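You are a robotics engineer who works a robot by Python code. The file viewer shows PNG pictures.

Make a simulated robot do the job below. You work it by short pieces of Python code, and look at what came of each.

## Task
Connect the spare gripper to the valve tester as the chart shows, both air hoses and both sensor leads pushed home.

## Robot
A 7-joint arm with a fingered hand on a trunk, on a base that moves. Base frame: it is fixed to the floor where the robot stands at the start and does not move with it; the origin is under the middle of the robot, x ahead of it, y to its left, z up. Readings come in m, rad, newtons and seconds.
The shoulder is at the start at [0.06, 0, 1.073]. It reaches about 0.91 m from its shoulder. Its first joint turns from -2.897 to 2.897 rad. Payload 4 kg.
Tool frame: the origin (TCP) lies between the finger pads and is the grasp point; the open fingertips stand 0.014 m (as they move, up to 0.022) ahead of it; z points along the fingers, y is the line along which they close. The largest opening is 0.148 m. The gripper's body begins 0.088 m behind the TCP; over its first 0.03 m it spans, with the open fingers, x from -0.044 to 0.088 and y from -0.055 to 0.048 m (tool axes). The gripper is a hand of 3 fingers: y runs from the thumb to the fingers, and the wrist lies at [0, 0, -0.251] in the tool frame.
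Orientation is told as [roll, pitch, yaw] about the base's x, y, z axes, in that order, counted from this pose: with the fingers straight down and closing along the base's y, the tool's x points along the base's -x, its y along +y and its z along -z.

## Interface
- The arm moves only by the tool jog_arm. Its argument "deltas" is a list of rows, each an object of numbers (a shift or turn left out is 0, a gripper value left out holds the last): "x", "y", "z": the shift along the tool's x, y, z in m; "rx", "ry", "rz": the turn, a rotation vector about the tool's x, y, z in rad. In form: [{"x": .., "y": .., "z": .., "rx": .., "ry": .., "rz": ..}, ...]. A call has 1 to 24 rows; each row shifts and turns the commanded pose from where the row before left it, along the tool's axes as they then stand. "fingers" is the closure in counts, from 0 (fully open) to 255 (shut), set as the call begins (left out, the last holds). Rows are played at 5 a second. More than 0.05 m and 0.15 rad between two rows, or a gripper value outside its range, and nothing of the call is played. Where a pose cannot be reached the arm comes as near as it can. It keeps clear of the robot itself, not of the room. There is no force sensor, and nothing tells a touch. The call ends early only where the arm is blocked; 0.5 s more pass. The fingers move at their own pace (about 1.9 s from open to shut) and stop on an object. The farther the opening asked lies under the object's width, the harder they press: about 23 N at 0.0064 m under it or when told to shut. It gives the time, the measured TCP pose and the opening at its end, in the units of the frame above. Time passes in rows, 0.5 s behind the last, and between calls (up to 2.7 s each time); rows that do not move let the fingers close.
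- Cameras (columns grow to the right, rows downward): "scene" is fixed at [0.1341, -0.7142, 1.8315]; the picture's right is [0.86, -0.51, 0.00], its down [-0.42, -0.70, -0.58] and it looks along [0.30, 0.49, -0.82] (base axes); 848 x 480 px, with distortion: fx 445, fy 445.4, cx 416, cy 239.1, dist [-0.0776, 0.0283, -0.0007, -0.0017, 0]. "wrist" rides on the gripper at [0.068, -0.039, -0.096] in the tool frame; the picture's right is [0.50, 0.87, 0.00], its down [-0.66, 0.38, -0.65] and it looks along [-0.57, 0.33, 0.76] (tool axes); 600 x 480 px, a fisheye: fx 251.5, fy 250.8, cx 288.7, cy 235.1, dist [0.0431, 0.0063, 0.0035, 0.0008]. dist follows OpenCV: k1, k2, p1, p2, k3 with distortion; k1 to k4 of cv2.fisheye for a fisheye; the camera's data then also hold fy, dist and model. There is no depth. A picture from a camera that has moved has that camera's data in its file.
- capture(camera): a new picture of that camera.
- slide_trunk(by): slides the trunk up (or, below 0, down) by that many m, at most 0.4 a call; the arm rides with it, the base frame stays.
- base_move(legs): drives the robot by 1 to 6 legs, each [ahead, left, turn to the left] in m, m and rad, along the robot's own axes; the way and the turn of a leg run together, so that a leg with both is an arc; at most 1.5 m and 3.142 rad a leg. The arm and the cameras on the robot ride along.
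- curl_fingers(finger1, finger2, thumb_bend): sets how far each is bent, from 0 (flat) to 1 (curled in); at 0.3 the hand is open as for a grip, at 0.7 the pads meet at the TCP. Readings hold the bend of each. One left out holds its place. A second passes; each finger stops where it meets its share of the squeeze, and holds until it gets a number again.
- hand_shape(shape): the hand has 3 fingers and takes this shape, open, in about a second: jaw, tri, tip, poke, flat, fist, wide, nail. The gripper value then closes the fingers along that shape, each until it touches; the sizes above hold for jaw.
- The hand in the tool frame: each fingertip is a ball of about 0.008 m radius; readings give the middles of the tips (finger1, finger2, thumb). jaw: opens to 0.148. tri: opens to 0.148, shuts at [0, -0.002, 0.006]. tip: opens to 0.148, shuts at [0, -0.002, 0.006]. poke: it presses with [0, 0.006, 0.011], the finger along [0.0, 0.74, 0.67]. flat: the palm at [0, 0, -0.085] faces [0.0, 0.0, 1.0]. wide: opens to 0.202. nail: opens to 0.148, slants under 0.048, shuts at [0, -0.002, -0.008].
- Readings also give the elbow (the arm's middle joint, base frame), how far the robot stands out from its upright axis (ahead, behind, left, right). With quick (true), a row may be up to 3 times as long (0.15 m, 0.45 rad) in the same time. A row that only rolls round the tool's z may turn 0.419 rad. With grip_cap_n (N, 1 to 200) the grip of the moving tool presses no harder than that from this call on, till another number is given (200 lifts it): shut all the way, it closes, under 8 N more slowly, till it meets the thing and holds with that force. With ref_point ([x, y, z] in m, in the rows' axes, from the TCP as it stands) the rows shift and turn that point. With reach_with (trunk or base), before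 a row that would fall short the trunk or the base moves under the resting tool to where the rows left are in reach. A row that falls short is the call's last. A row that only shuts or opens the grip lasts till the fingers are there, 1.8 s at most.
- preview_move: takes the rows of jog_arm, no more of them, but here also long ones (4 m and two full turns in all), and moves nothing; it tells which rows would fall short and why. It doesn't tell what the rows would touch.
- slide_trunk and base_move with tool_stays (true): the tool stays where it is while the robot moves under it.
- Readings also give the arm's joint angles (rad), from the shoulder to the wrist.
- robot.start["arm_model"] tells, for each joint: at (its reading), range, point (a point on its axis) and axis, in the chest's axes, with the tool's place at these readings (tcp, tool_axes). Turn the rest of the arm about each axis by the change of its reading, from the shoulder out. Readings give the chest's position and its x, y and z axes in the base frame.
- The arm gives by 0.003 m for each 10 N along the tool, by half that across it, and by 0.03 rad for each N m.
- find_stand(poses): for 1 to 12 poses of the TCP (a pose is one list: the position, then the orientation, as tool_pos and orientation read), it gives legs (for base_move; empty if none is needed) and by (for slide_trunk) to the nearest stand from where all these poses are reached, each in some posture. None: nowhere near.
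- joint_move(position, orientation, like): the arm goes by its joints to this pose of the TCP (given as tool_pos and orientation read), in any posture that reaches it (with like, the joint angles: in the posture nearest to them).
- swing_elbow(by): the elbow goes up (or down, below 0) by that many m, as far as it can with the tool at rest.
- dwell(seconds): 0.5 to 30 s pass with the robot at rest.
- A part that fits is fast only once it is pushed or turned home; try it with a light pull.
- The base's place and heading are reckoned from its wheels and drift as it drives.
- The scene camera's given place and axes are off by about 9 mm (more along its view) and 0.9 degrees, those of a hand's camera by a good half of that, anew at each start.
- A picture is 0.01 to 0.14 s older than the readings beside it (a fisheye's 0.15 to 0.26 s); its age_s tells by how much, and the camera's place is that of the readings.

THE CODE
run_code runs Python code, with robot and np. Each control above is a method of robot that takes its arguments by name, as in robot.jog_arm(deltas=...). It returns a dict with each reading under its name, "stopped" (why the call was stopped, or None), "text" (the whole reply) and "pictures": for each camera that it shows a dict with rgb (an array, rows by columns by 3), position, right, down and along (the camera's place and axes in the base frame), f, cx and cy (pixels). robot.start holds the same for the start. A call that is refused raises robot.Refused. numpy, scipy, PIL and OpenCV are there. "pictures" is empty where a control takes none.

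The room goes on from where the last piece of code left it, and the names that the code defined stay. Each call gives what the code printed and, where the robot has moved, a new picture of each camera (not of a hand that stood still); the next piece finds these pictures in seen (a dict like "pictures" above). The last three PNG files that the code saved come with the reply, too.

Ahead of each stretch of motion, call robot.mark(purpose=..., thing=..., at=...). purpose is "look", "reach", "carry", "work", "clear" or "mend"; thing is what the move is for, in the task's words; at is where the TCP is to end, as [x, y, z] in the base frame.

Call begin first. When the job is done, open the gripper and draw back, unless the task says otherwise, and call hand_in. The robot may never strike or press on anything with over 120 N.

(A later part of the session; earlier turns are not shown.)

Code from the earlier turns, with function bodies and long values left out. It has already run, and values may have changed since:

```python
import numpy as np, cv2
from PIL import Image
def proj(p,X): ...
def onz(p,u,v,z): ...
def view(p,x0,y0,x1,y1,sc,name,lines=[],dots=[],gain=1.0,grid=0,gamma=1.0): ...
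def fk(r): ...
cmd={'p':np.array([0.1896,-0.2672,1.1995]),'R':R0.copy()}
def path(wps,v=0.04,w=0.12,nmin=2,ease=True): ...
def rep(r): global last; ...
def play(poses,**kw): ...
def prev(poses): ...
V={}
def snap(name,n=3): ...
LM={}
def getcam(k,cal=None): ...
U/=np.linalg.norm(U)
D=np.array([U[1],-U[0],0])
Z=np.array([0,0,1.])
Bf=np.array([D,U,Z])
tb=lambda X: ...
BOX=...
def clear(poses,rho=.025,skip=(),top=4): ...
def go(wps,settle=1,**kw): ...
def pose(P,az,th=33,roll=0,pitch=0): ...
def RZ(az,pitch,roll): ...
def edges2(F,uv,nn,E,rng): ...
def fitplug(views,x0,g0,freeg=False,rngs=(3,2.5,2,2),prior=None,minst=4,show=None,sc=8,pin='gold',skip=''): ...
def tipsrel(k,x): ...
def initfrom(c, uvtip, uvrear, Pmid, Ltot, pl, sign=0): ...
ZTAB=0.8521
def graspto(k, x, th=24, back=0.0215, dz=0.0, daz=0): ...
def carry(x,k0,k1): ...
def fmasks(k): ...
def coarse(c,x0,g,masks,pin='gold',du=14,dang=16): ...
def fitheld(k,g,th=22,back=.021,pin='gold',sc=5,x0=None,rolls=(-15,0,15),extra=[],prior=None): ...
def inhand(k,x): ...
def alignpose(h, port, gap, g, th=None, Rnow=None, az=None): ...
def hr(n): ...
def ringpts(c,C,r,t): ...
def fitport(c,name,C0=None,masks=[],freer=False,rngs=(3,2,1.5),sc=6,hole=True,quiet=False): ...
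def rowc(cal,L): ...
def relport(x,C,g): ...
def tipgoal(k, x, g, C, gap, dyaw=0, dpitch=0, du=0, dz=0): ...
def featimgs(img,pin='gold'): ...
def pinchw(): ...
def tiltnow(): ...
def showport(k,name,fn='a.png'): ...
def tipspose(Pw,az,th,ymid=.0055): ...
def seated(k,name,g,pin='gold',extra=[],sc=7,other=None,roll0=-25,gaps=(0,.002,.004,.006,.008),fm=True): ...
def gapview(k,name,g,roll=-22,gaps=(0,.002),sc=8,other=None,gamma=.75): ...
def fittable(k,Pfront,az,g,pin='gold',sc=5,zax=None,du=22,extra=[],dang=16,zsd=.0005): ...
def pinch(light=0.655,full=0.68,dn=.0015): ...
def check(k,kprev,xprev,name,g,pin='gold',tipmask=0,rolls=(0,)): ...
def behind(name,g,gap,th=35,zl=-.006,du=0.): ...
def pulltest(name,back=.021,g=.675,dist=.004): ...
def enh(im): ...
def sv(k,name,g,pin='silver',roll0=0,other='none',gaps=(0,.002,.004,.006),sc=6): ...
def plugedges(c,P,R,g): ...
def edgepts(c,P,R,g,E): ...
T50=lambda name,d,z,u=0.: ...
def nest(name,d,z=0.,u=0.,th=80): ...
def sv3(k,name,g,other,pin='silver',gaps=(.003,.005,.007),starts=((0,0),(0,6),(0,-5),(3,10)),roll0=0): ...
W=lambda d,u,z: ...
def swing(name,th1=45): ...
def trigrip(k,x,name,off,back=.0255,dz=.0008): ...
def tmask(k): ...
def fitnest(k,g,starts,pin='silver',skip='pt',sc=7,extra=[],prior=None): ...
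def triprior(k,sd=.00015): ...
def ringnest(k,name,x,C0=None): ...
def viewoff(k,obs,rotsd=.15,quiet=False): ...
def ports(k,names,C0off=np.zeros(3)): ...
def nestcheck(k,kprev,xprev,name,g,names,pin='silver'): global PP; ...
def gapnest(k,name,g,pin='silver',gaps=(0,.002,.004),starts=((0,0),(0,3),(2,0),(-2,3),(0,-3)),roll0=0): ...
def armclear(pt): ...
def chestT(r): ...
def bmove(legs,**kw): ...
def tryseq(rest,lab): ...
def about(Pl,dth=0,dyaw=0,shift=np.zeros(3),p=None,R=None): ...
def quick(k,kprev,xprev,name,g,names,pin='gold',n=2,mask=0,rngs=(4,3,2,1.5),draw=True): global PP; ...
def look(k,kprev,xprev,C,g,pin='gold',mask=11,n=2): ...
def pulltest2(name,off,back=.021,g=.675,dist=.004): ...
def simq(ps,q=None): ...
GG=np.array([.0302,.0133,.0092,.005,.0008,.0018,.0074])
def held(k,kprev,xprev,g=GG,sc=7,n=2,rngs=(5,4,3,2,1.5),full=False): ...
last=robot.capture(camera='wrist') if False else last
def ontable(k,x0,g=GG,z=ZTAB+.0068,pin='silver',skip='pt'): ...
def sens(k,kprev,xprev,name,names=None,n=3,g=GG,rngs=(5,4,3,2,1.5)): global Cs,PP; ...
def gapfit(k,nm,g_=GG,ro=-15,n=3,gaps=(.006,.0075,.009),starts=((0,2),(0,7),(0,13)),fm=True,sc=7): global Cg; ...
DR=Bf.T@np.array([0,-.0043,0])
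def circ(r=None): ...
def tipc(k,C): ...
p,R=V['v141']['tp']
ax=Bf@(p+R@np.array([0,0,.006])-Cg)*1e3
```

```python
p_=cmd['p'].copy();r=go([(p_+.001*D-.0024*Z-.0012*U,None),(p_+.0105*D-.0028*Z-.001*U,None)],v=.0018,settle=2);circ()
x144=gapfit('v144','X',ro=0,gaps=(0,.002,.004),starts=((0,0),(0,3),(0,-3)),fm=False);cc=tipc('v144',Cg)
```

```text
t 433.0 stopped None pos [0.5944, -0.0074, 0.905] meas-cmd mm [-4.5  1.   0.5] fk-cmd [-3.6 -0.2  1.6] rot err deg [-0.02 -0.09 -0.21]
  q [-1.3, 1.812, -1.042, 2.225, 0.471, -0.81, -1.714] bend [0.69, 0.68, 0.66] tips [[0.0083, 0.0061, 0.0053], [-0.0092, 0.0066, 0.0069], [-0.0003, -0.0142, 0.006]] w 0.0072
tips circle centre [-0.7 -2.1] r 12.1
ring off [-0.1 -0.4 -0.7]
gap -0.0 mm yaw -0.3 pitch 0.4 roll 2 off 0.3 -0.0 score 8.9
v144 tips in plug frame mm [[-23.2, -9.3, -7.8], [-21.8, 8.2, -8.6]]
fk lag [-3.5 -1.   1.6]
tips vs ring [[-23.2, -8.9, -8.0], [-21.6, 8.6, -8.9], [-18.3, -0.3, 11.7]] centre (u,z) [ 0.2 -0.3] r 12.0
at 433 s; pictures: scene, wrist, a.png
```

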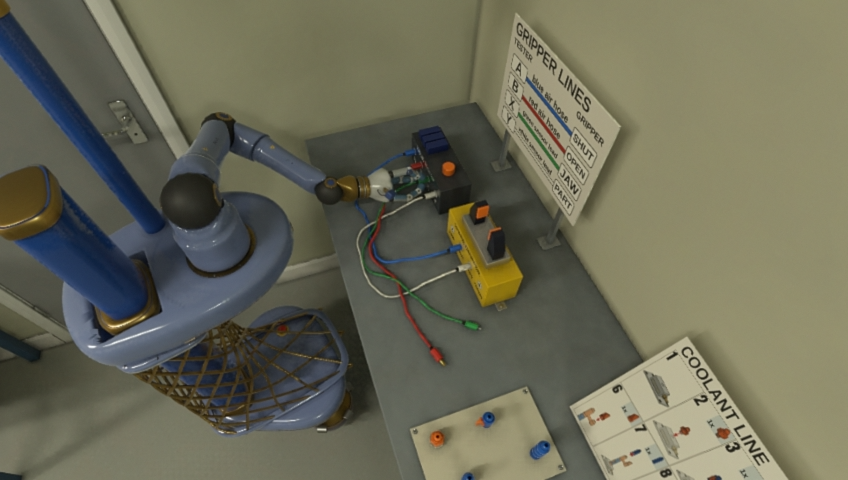

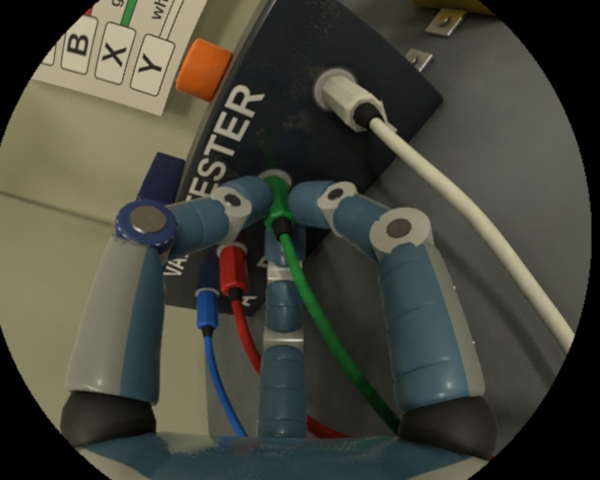

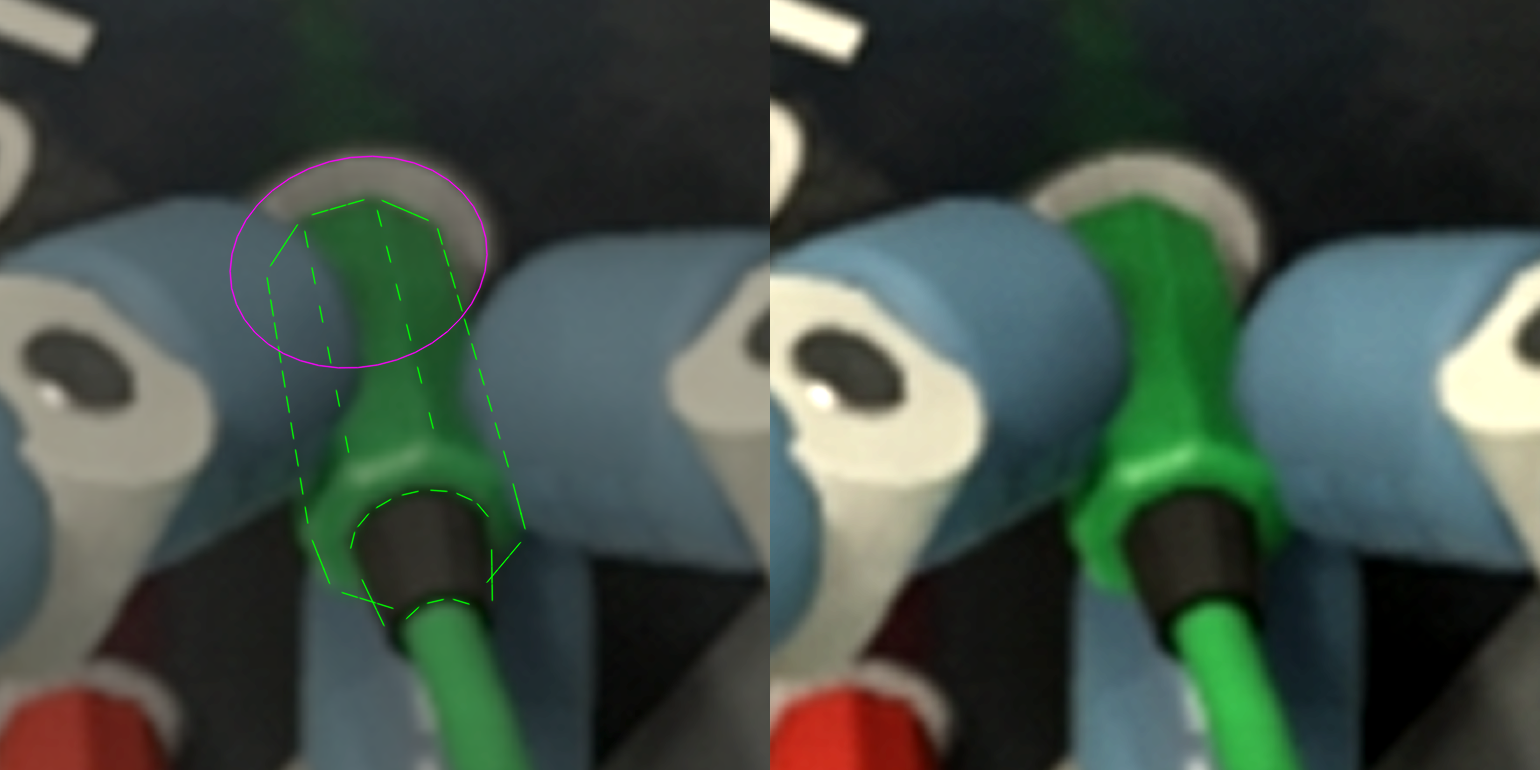

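```python
r=go([(cmd['p']+.0022*D,None)],v=.002,settle=1);lag1=Bf@(fk(last)[0]-cmd['p'])*1e3;print('lag at push',lag1.round(1))
r=go([(cmd['p']+(lag1[0]*1e-3-.0025)*D+.0008*Z,None)],v=.003,settle=2);circ()
x145=gapfit('v145','X',ro=0,gaps=(0,.002,.004),starts=((0,0),(0,3),(0,-3)),fm=False);cc=tipc('v145',Cg)
```

```text
t 433.7 stopped None pos [0.5953, -0.008, 0.9047] meas-cmd mm [-5.7  0.9  0.2] fk-cmd [-5.7  0.8 -0.6] rot err deg [-0.09 -0.13 -0.21]
  q [-1.297, 1.813, -1.042, 2.222, 0.471, -0.81, -1.714] bend [0.69, 0.68, 0.66] tips [[0.0083, 0.0061, 0.0053], [-0.0092, 0.0066, 0.0069], [-0.0003, -0.0142, 0.006]] w 0.0071
lag at push [-5.7 -0.5 -0.6]
t 435.2 stopped None pos [0.5937, -0.0071, 0.9063] meas-cmd mm [ 0.7 -0.   1. ] fk-cmd [ 1.1 -1.1 -1.5] rot err deg [-0.08 -0.08 -0.32]
  q [-1.306, 1.812, -1.038, 2.231, 0.475, -0.81, -1.714] bend [0.69, 0.68, 0.66] tips [[0.0083, 0.0061, 0.0053], [-0.0102, 0.0059, 0.007], [0.0003, -0.0146, 0.0072]] w 0.0072
tips circle centre [-0.9 -2.3] r 12.4
ring off [-0.8 -0.2 -2.1]
gap -0.0 mm yaw -0.2 pitch 0.3 roll 1 off 0.2 -0.1 score 8.8
v145 tips in plug frame mm [[-23.6, -9.2, -7.9], [-21.8, 9.3, -8.1]]
fk lag [ 1.3 -0.9 -1.5]
tips vs ring [[-23.5, -8.9, -8.1], [-21.7, 9.5, -8.3], [-17.4, -1.0, 11.7]] centre (u,z) [ 0.4 -0.3] r 12.1
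at 435 s; pictures: scene, wrist, a.png
```

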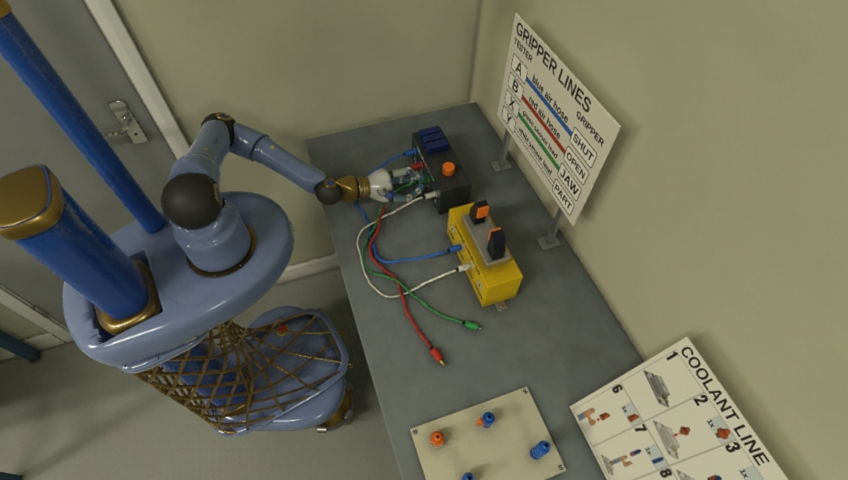

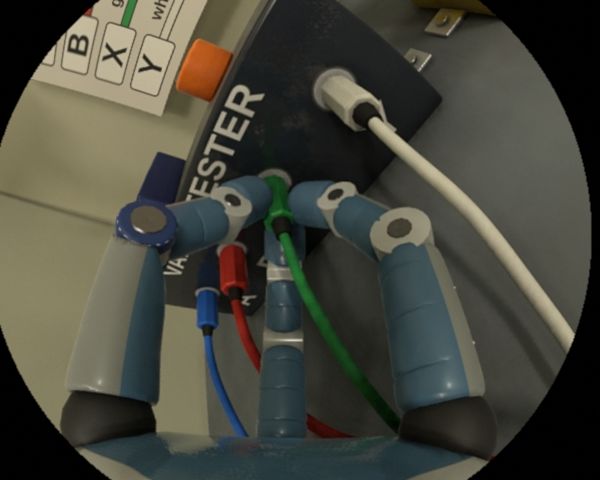

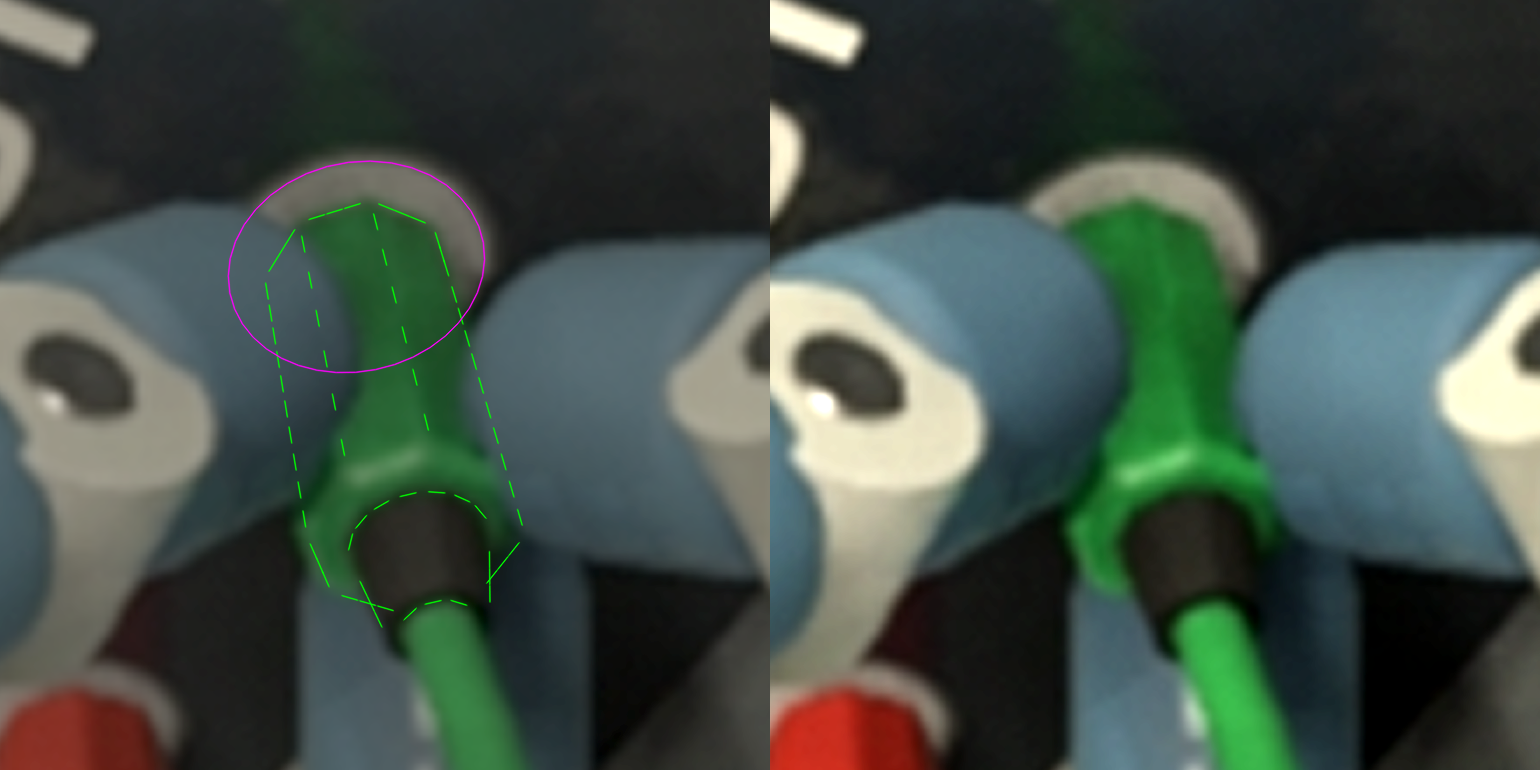

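```python
BOX['plugX']=([-.04,tb(LM['X'])[1]-.008,.046],[0,tb(LM['X'])[1]+.008,.064])
w,sc=snap('v146',5);cs=getcam('v146.s')
view(cs,410,300,500,380,10,'a.png',grid=10,gamma=.8)
view(cs,330,140,540,380,4,'b.png',grid=25,gamma=.8)
```

```text
at 435 s; pictures: a.png, b.png
```

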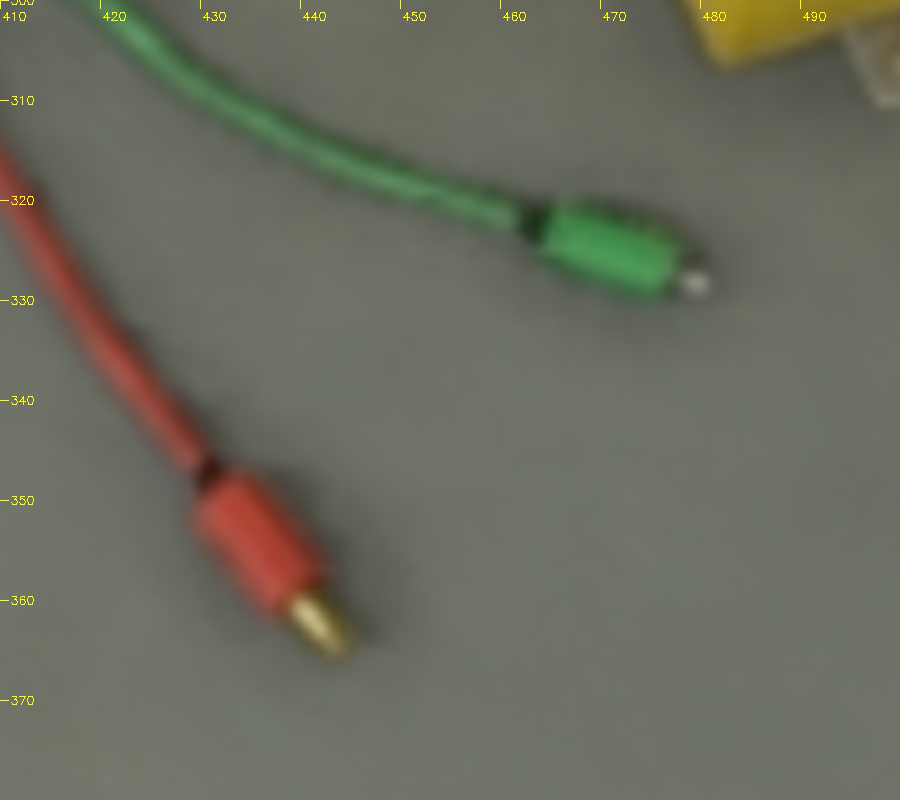

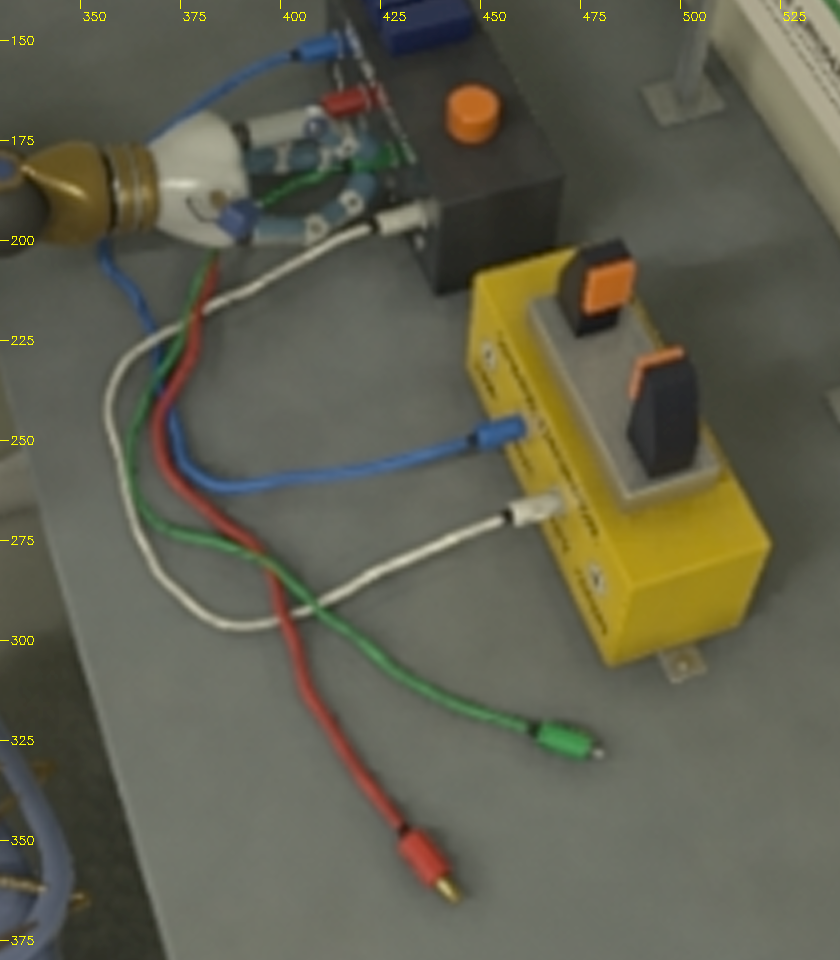

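```python
zax=ZTAB+.0068
gr,gf,gt=[onz(cs,u,v,zax)+DR for u,v in((464.3,322.8),(476.8,327.1),(481,328.7))];print(tb(gr).round(4),tb(gf).round(4),np.linalg.norm(gf-gr))
gaz=np.degrees(np.arctan2(*(gt-gr)[1::-1]));ga=RZ(gaz,0,0)[:,0];gF=(gr+gf)/2+.0151*ga;print(gaz,tb(gF).round(4))
rr_,rf,rt=[onz(cs,u,v,ZTAB+.0076)+DR for u,v in((431.9,349.2),(439.5,359.7),(444,365.3))];raz=np.degrees(np.arctan2(*(rt-rr_)[1::-1]));print(tb(rr_).round(4),tb(rf).round(4),raz)
TH=29;hov=tipspose(gF-.024*ga+.034*Z,gaz,TH,ymid=.010);grab=tipspose(gF-.024*ga+.002*Z,gaz,TH,ymid=.010);clear([hov]);clear([grab])
w1=[nest('X',-.048,.014,th=74),nest('X',-.062,.06,u=-.006,th=52)]
w2=[pose(W(-.09,.22,.17),-22,36),pose(W(-.08,.03,.16),-42,30),(hov[0]+.035*Z-.006*D+.012*U,hov[1]),hov]
ps=path(w1+w2+[grab],v=.04,w=.12);print(len(ps));prev(ps);clear(ps,skip=('plugX',),top=6)
o=simq(ps)
for i in list(range(0,len(o),3))+[len(o)-1]: print(i,o[i][0].round(2),tb(o[i][1][3]).round(2),armclear(o[i][1]))
```

```text
[-0.057  -0.0594  0.0063] [-0.0334 -0.0792  0.0063] 0.030815899293554525
-53.09451611475991 [-0.0337 -0.0791  0.0063]
[-0.1518 -0.0961  0.0071] [-0.1441 -0.1249  0.0071] -86.74178892078167
clear [('table', (0.0305, 'f22', 0)), ('yellow', (0.0319, 'f22', 0)), ('plugPART', (0.0429, 'f20', 0)), ('rail', (0.0552, 'f20', 0))]
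clear [('table', (-0.0015, 'f22', 0)), ('yellow', (0.0319, 'f22', 0)), ('plugPART', (0.0409, 'f20', 0)), ('rail', (0.0637, 'palm-0.12', 0))]
20
every row is in reach
fingertips at the last pose, as now bent (base frame): [[0.473, -0.42, 0.862], [0.488, -0.41, 0.86], [0.491, -0.431, 0.871]]
clear [('table', (-0.0015, 'f22', 19)), ('plugB', (0.0134, 'f22', 0)), ('plugY', (0.0136, 'f12', 0)), ('tester', (0.0311, 'f22', 0)), ('yellow', (0.0319, 'f22', 19)), ('plugPART', (0.0409, 'f20', 19))]
0 [-1.33  1.76 -1.04  2.3   0.41 -0.84 -1.7 ] [-0.51  0.57  0.22] [('table', np.float64(0.079)), ('plugX', np.float64(0.21))]
3 [-1.25  1.33 -1.22  2.43 -0.26 -0.84 -1.66] [-0.48  0.57  0.37] [('table', np.float64(0.191)), ('plugX', np.float64(0.25))]
6 [-1.14  0.84 -1.36  2.4  -0.95 -0.57 -1.55] [-0.46  0.49  0.52] [('table', np.float64(0.294)), ('jaws', np.float64(0.298))]
9 [-0.82  0.6  -1.37  2.3  -1.56 -0.5  -1.25] [-0.42  0.4   0.57] [('jaws', np.float64(0.268)), ('rail', np.float64(0.317))]
12 [-0.45  0.72 -1.31  2.13 -1.69 -0.64 -1.1 ] [-0.35  0.36  0.54] [('jaws', np.float64(0.244)), ('rail', np.float64(0.298))]
15 [-0.14  0.93 -1.17  1.91 -1.65 -0.69 -0.96] [-0.28  0.31  0.49] [('jaws', np.float64(0.188)), ('rail', np.float64(0.241))]
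18 [ 0.04  1.14 -1.    1.77 -1.44 -0.62 -1.01] [-0.24  0.27  0.42] [('jaws', np.float64(0.125)), ('rail', np.float64(0.158))]
19 [ 0.05  1.16 -0.98  1.77 -1.4  -0.61 -1.04] [-0.23  0.27  0.41] [('jaws', np.float64(0.121)), ('rail', np.float64(0.149))]
at 435 s; pictures: scene, wrist
```

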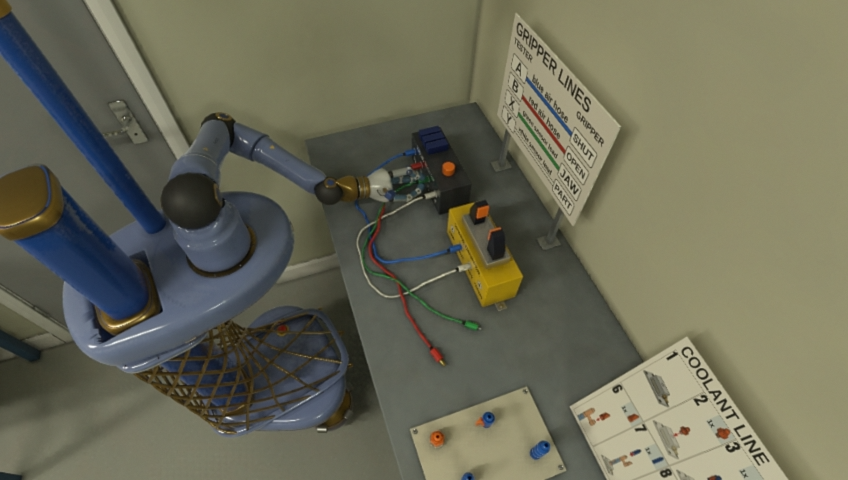

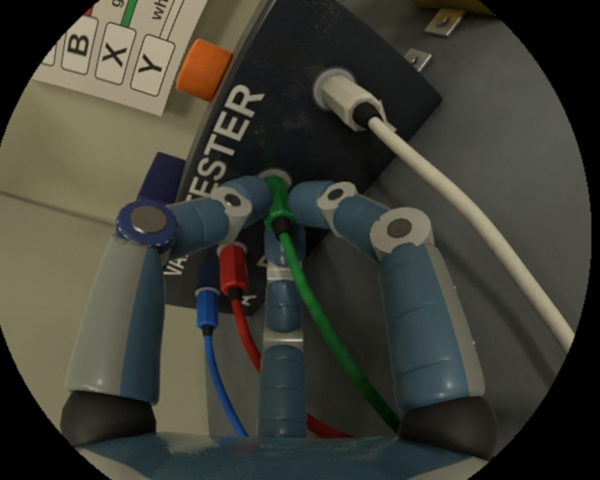

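```python
robot.mark(purpose='clear',thing='green sensor lead plug at port X',at=list(map(float,w1[-1][0])))
rep(robot.curl_fingers(finger1=.62,finger2=.62,thumb_bend=.615))
go([(cmd['p']-.012*D+.002*Z,None)]+w1,v=.016,w=.1,settle=0)
snap('v147',1)
rep(robot.curl_fingers(finger1=.63,finger2=.63,thumb_bend=1.0))
robot.mark(purpose='reach',thing='green sensor lead, free plug',at=list(map(float,grab[0])))
ps=path(w2,v=.045,w=.13);r=play(ps+[ps[-1]]*2)
w,sc=snap('v148');c=getcam('v148.w');x0=coarse(c,[*gF,gaz,0,0],GG,fmasks('v148'),'silver',du=18,dang=12)
Rx=RZ(*x0[3:]);A=onz(c,*proj(c,x0[:3]),zax);B=onz(c,*proj(c,x0[:3]-.03*Rx[:,0]),zax);x0=np.array([*A,np.degrees(np.arctan2(*(A-B)[1::-1])),0,0])
x148=ontable('v148',x0)
Image.fromarray(enh(view(getcam('v147.w'),150,60,400,300,3.5,None))).save('b.png')
```

```text
t 436.5 stopped None pos [0.5939, -0.007, 0.906] meas-cmd mm [0.9 0.1 0.7] fk-cmd [ 2.  -0.  -1.1] rot err deg [ 0.05 -0.05 -0.32]
  q [-1.306, 1.81, -1.04, 2.229, 0.473, -0.808, -1.712] bend [0.62, 0.62, 0.61] tips [[0.0197, 0.0123, 0.0057], [-0.0204, 0.0111, 0.0063], [-0.0004, -0.0243, 0.0056]] w 0.0265
t 438.4 stopped None pos [0.5565, -0.0045, 0.9714] meas-cmd mm [ 1.2 -0.   0.1] fk-cmd [ 1.3  0.1 -1.3] rot err deg [ 0.21 -0.13 -0.32]
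  q [-1.204, 1.136, -1.26, 2.403, -0.527, -0.737, -1.646] bend [0.62, 0.62, 0.62] tips [[0.0197, 0.0123, 0.0057], [-0.0204, 0.0111, 0.0063], [-0.0004, -0.0243, 0.0056]] w 0.0265
t 439.6 stopped None pos [0.5567, -0.0045, 0.9712] meas-cmd mm [ 1.4 -0.  -0.1] fk-cmd [ 1.2 -0.5 -1.4] rot err deg [ 0.34 -0.05 -0.44]
  q [-1.204, 1.136, -1.26, 2.403, -0.527, -0.735, -1.644] bend [0.63, 0.63, 1.0] tips [[0.0179, 0.01, 0.0059], [-0.0185, 0.0117, 0.006], [0.0004, 0.0277, -0.0341]] w 0.0327
t 442.9 stopped None pos [0.4794, -0.4157, 0.9015] meas-cmd mm [-2.2  1.9 -1.5] fk-cmd [-0.7  1.4 -0.4] rot err deg [ 0.44 -0.1   0.05]
  q [0.017, 1.126, -1.049, 1.782, -1.475, -0.66, -0.976] bend [0.63, 0.63, 1.0] tips [[0.0179, 0.01, 0.0059], [-0.0185, 0.0117, 0.006], [-0.0008, 0.0269, -0.038]] w 0.0362
fit [  0.4916  -0.4336   0.8589 -52.3144   0.4908  -1.587 ] sd [0.18 0.17 0.13 1.52 0.23 6.39] med res 0.01 n [21]
v148 tips in plug frame mm [[-25.8, -15.9, 33.9], [-26.8, 20.6, 33.1]]
[-0.0342 -0.0807  0.0062]
at 443 s; pictures: scene, wrist, a.png, b.png
```

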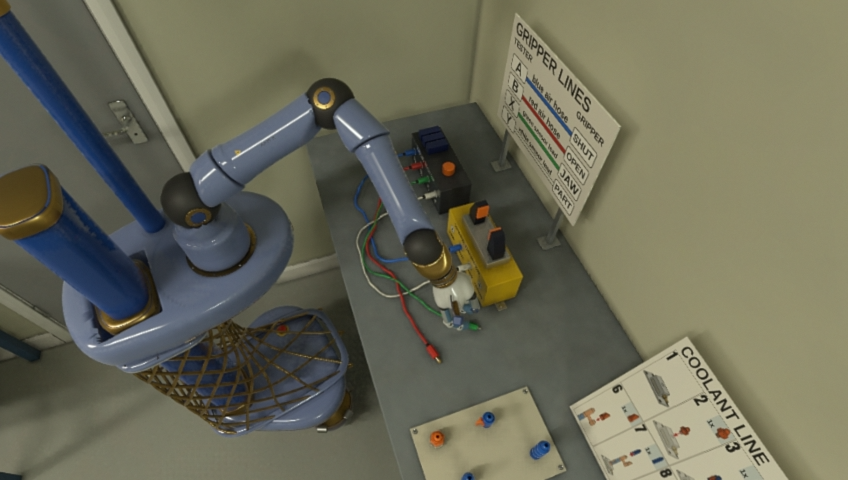

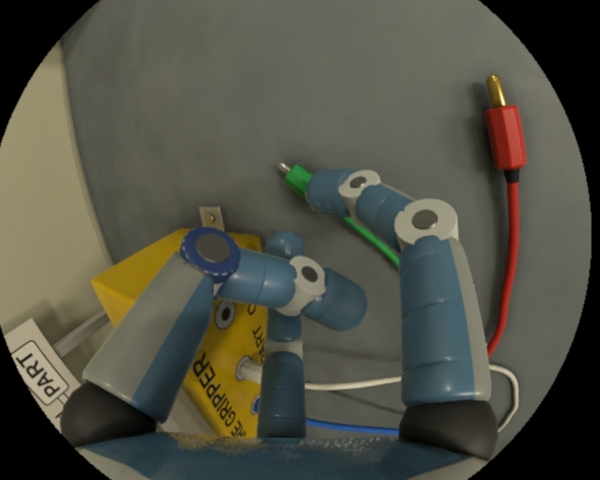

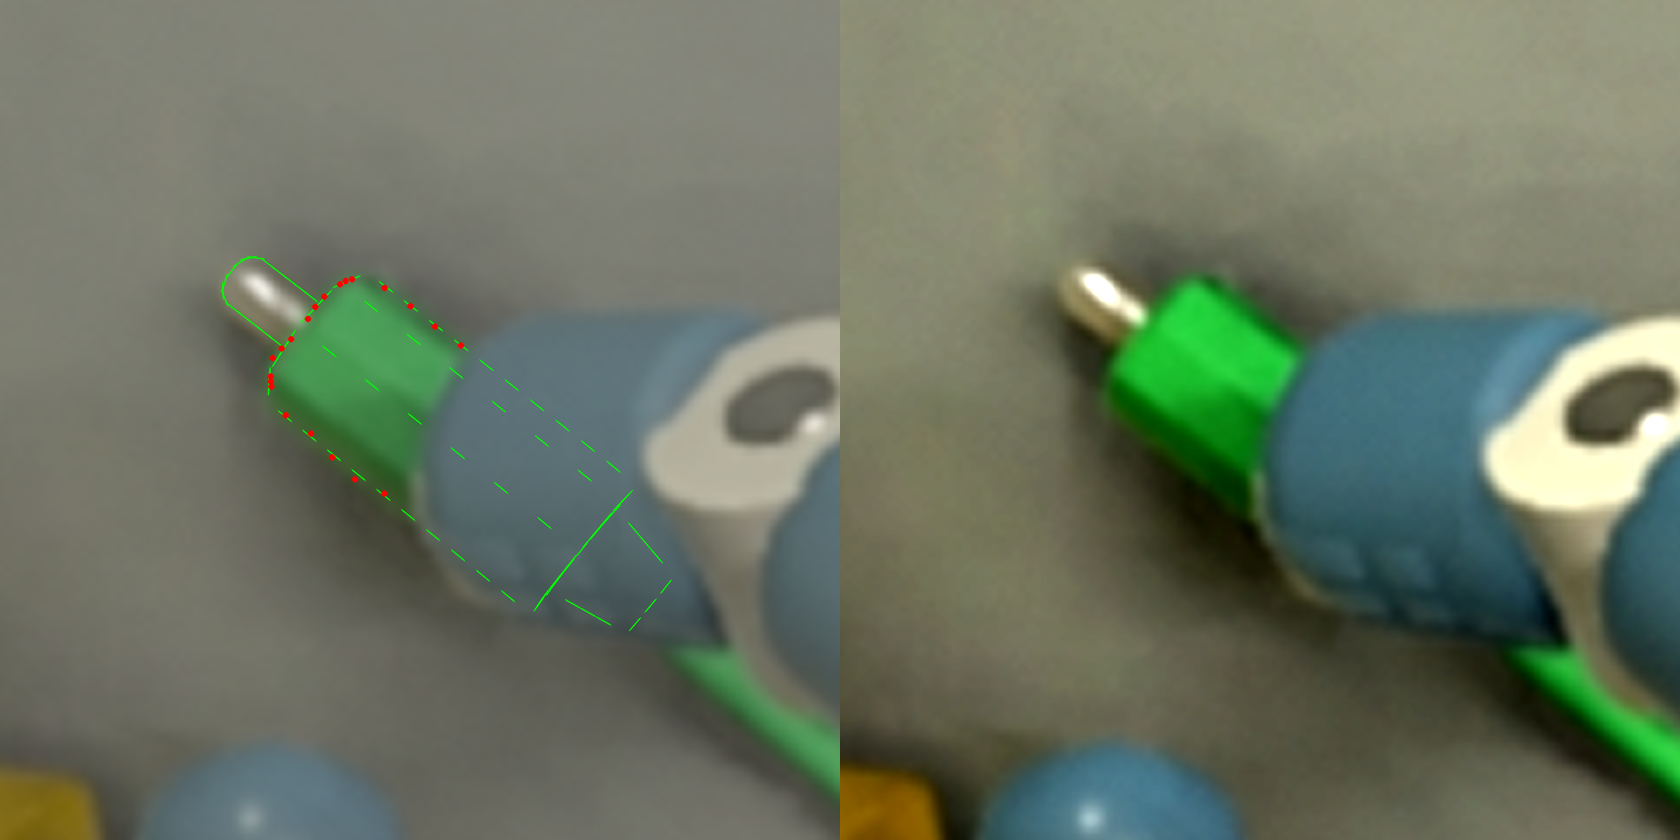

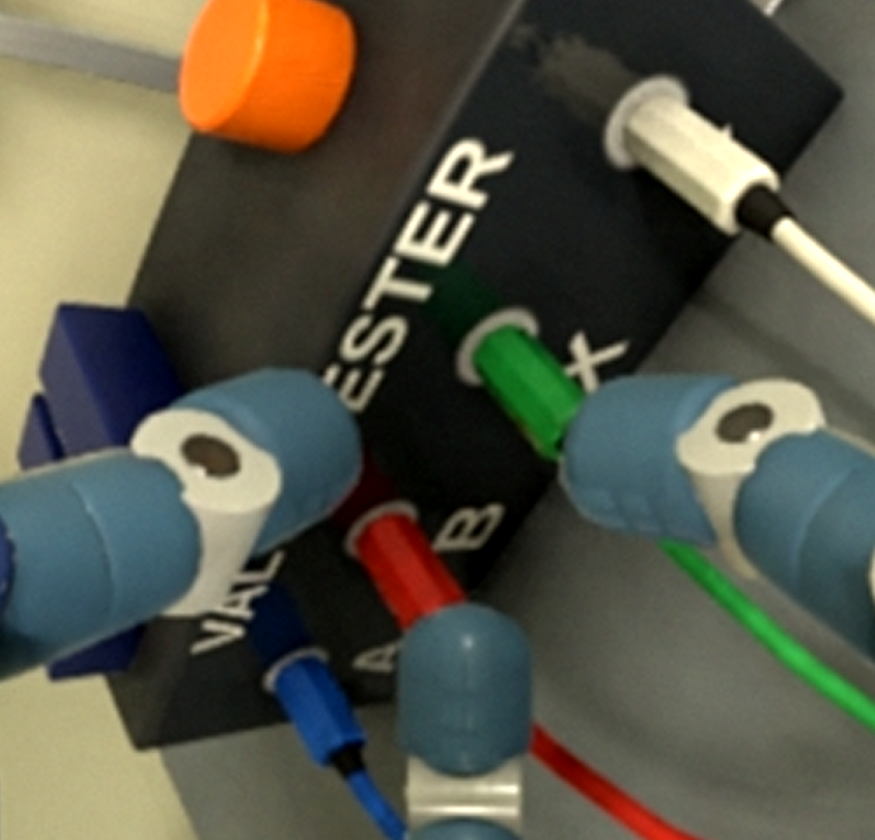

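```python
x148[3]=-52.8;tg=graspto('v148',x148,TH,back=.0245,dz=.0035)
ps=path([tg],v=.008,w=.06);r=play(ps+[ps[-1]]*1)
rep(robot.curl_fingers(finger1=.648,finger2=.648))
w,sc=snap('v149',2);c=getcam('v149.w');ims=[]
for ro in(-20,20):
    x0=x148.copy();x0[5]=ro;xf,_=fitplug([(c,fmasks('v149'))],x0,GG,rngs=(4,3,2,1.5),sc=7,pin='silver',skip='pt',prior=lambda x:[(x[2]-zax-.0003)/.0005]*20+[(x[4]-.5)/.4]*4);tipsrel('v149',xf);ims.append(fitplug.im)
Image.fromarray(np.hstack(ims)).save('a.png');x149=xf
```

```text
t 444.7 stopped None pos [0.4811, -0.4188, 0.8715] meas-cmd mm [ 0.   1.  -1.4] fk-cmd [ 0.7 -0.   0. ] rot err deg [ 0.32 -0.12 -0.3 ]
  q [0.042, 1.187, -1.014, 1.759, -1.386, -0.648, -1.03] bend [0.63, 0.63, 0.99] tips [[0.0179, 0.01, 0.0059], [-0.0185, 0.0117, 0.006], [-0.0008, 0.0269, -0.038]] w 0.0362
t 445.7 stopped None pos [0.4811, -0.4188, 0.8716] meas-cmd mm [ 0.   1.  -1.3] fk-cmd [ 0.6 -0.   0. ] rot err deg [ 0.32 -0.12 -0.3 ]
  q [0.042, 1.187, -1.014, 1.759, -1.386, -0.648, -1.03] bend [0.64, 0.64, 1.0] tips [[0.0176, 0.0099, 0.0057], [-0.0174, 0.0102, 0.0063], [-0.0008, 0.0269, -0.038]] w 0.0358
fit [  0.4909  -0.4328   0.8592 -52.6029   0.5492 -31.8164] sd [0.09 0.07 0.12 0.27 0.23 2.67] med res 0.09 n [56]
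v149 tips in plug frame mm [[-22.2, -17.1, 3.9], [-21.9, 17.9, 3.4]]
fit [  0.4909  -0.4328   0.8592 -52.534    0.5462  11.8575] sd [0.09 0.07 0.12 0.27 0.23 1.42] med res 0.07 n [58]
v149 tips in plug frame mm [[-22.2, -17.1, 3.9], [-21.9, 17.9, 3.4]]
at 446 s; pictures: scene, wrist, a.png
```

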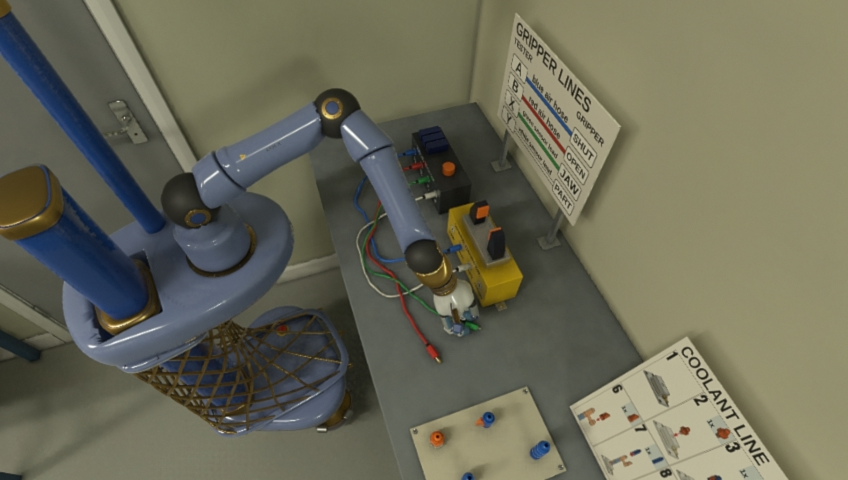

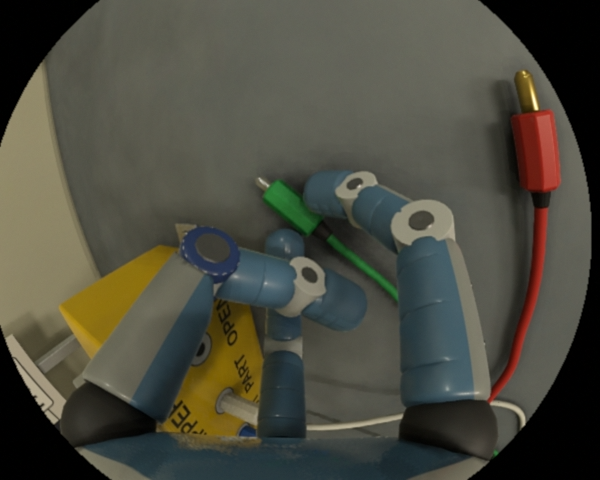

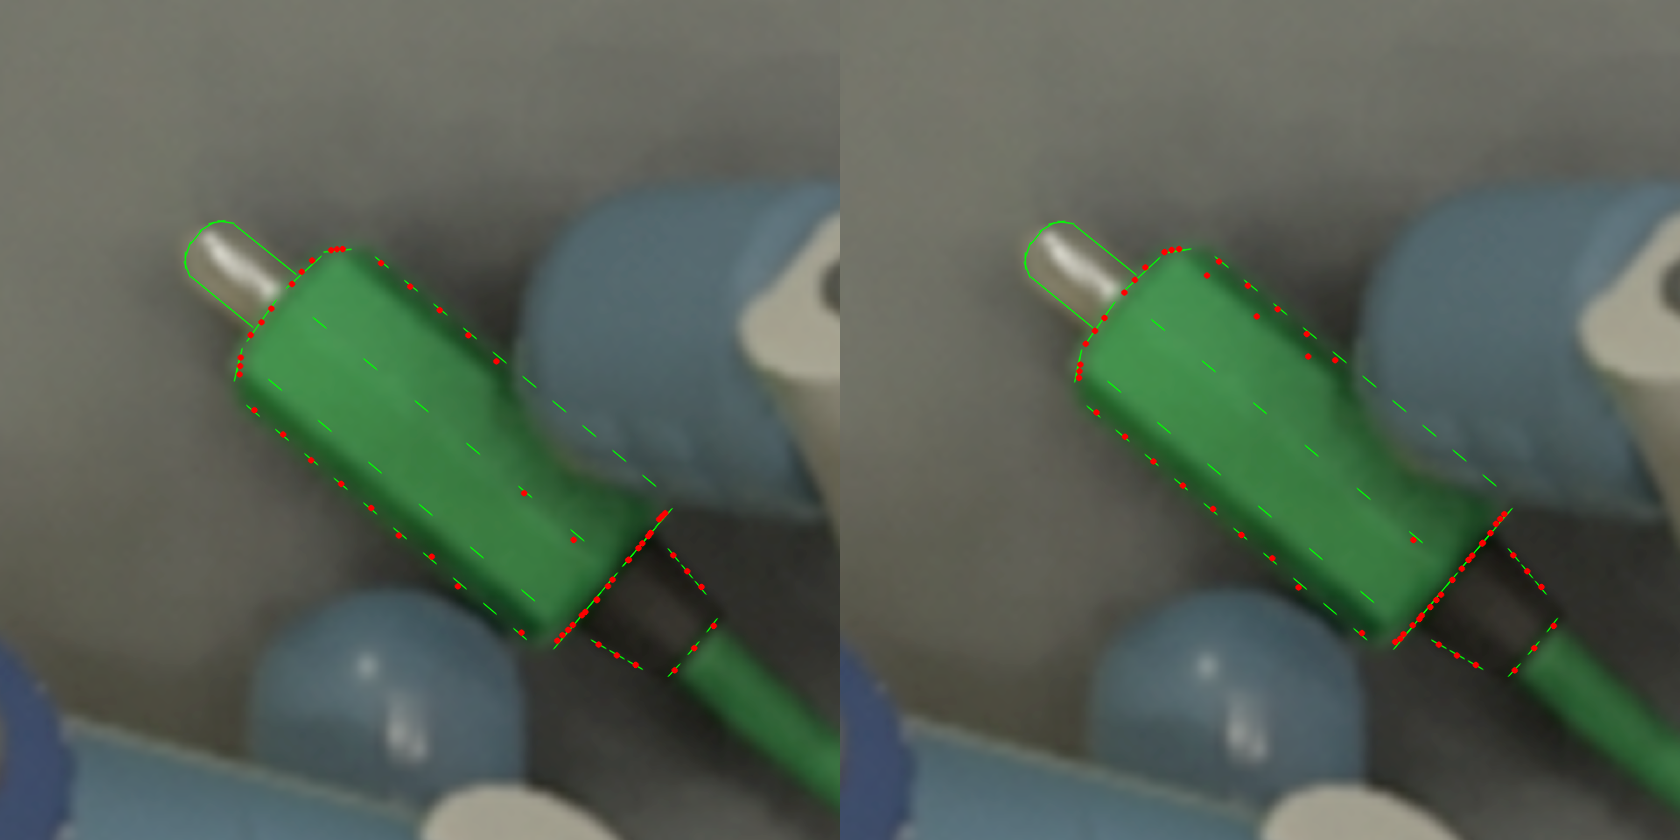

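```python
ga=RZ(x149[3],0,0)[:,0];gl=RZ(x149[3],0,0)[:,1]
go([(cmd['p']-.0035*ga-.0003*gl-.0015*Z,None)],v=.003,settle=0)
rep(robot.curl_fingers(finger1=.656,finger2=.656))
go([(cmd['p']-.003*Z,None)],v=.003,settle=1)
rep(robot.curl_fingers(finger1=.677,finger2=.677))
robot.mark(purpose='carry',thing='green sensor lead plug to port JAW',at=list(map(float,LM['JAW']-.03*D)))
go([(cmd['p']+.03*Z,None)],v=.008,settle=3)
def heldnew(k,kprev,xprev,g=GG,back=.023,pin='silver',skip='pt',n=2):
    # start from the fingertips, so that a give of the fingers does not mislead the fit
    snap(k,n);c=getcam(k+'.w');p,R=V[k]['tp'];x0=carry(xprev,kprev,k);Rx=RZ(x0[3],x0[4],0);T=p+R@np.mean(V[k]['r']['fingertips'][:2],0);x0[:3]=T+back*Rx[:,0]-.002*Rx[:,2]
    x0=coarse(c,x0,g,fmasks(k),pin,du=10,dang=10) if False else x0
    x,_=fitplug([(c,fmasks(k))],x0,g,rngs=(7,5,4,3,2,1.5),sc=7,pin=pin,skip=skip);tipsrel(k,x);print('turn vs rigid',(x-carry(xprev,kprev,k))[3:].round(1))
    u,v=np.round(proj(c,x[:3]-.012*RZ(*x[3:])[:,0]));Image.fromarray(np.hstack([fitplug.im,enh(view(c,u-60,v-60,u+60,v+60,7,None))])).save('a.png');return x
x150=heldnew('v150','v149',x149)
```

```text
t 446.5 stopped None pos [0.4779, -0.4163, 0.87] meas-cmd mm [-0.8  0.9 -1.4] fk-cmd [-1.2 -0.5 -0.5] rot err deg [ 0.32 -0.12 -0.3 ]
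  q [0.038, 1.185, -1.011, 1.777, -1.367, -0.644, -1.051] bend [0.64, 0.64, 1.0] tips [[0.0176, 0.0099, 0.0057], [-0.0174, 0.0102, 0.0063], [-0.0008, 0.0269, -0.038]] w 0.0359
t 447.5 stopped None pos [0.478, -0.4162, 0.87] meas-cmd mm [-0.7  1.  -1.4] fk-cmd [-1.3 -0.5 -0.6] rot err deg [ 0.32 -0.12 -0.3 ]
  q [0.038, 1.185, -1.011, 1.777, -1.368, -0.644, -1.049] bend [0.65, 0.65, 0.99] tips [[0.0142, 0.0089, 0.0062], [-0.0145, 0.0091, 0.0062], [-0.0008, 0.0269, -0.038]] w 0.0358
t 448.6 stopped None pos [0.4782, -0.4171, 0.8677] meas-cmd mm [-0.5  0.1 -0.7] fk-cmd [-1.2 -0.2  0.1] rot err deg [ 0.27 -0.15 -0.19]
  q [0.04, 1.189, -1.007, 1.775, -1.363, -0.642, -1.052] bend [0.65, 0.66, 1.0] tips [[0.0154, 0.0083, 0.0045], [-0.0145, 0.0081, 0.0052], [-0.0008, 0.0269, -0.038]] w 0.0349
t 449.6 stopped None pos [0.4782, -0.4164, 0.8689] meas-cmd mm [-0.5  0.8  0.5] fk-cmd [-0.5  0.8  0.2] rot err deg [ 0.31 -0.2  -0.36]
  q [0.038, 1.189, -1.007, 1.775, -1.363, -0.642, -1.054] bend [0.66, 0.66, 1.0] tips [[0.0125, 0.0055, 0.0069], [-0.013, 0.0055, 0.0082], [-0.0008, 0.0269, -0.038]] w 0.0377
t 451.6 stopped None pos [0.4789, -0.4185, 0.8958] meas-cmd mm [ 0.2 -1.3 -2.6] fk-cmd [-0.4 -1.2 -1.6] rot err deg [ 0.4  -0.13 -0.36]
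  q [0.023, 1.136, -1.044, 1.784, -1.45, -0.658, -0.998] bend [0.66, 0.66, 1.0] tips [[0.0129, 0.0064, 0.0073], [-0.0123, 0.0052, 0.0085], [-0.0008, 0.0269, -0.038]] w 0.0371
fit [  0.4918  -0.4372   0.8839 -55.2943   0.2331   5.4034] sd [0.18 0.12 0.27 0.78 1.09 1.12] med res 0.12 n [48]
v150 tips in plug frame mm [[-24.6, -13.2, 3.1], [-23.9, 12.1, 2.8]]
turn vs rigid [-2.7 -0.3 -6.4]
at 452 s; pictures: scene, wrist, a.png
```

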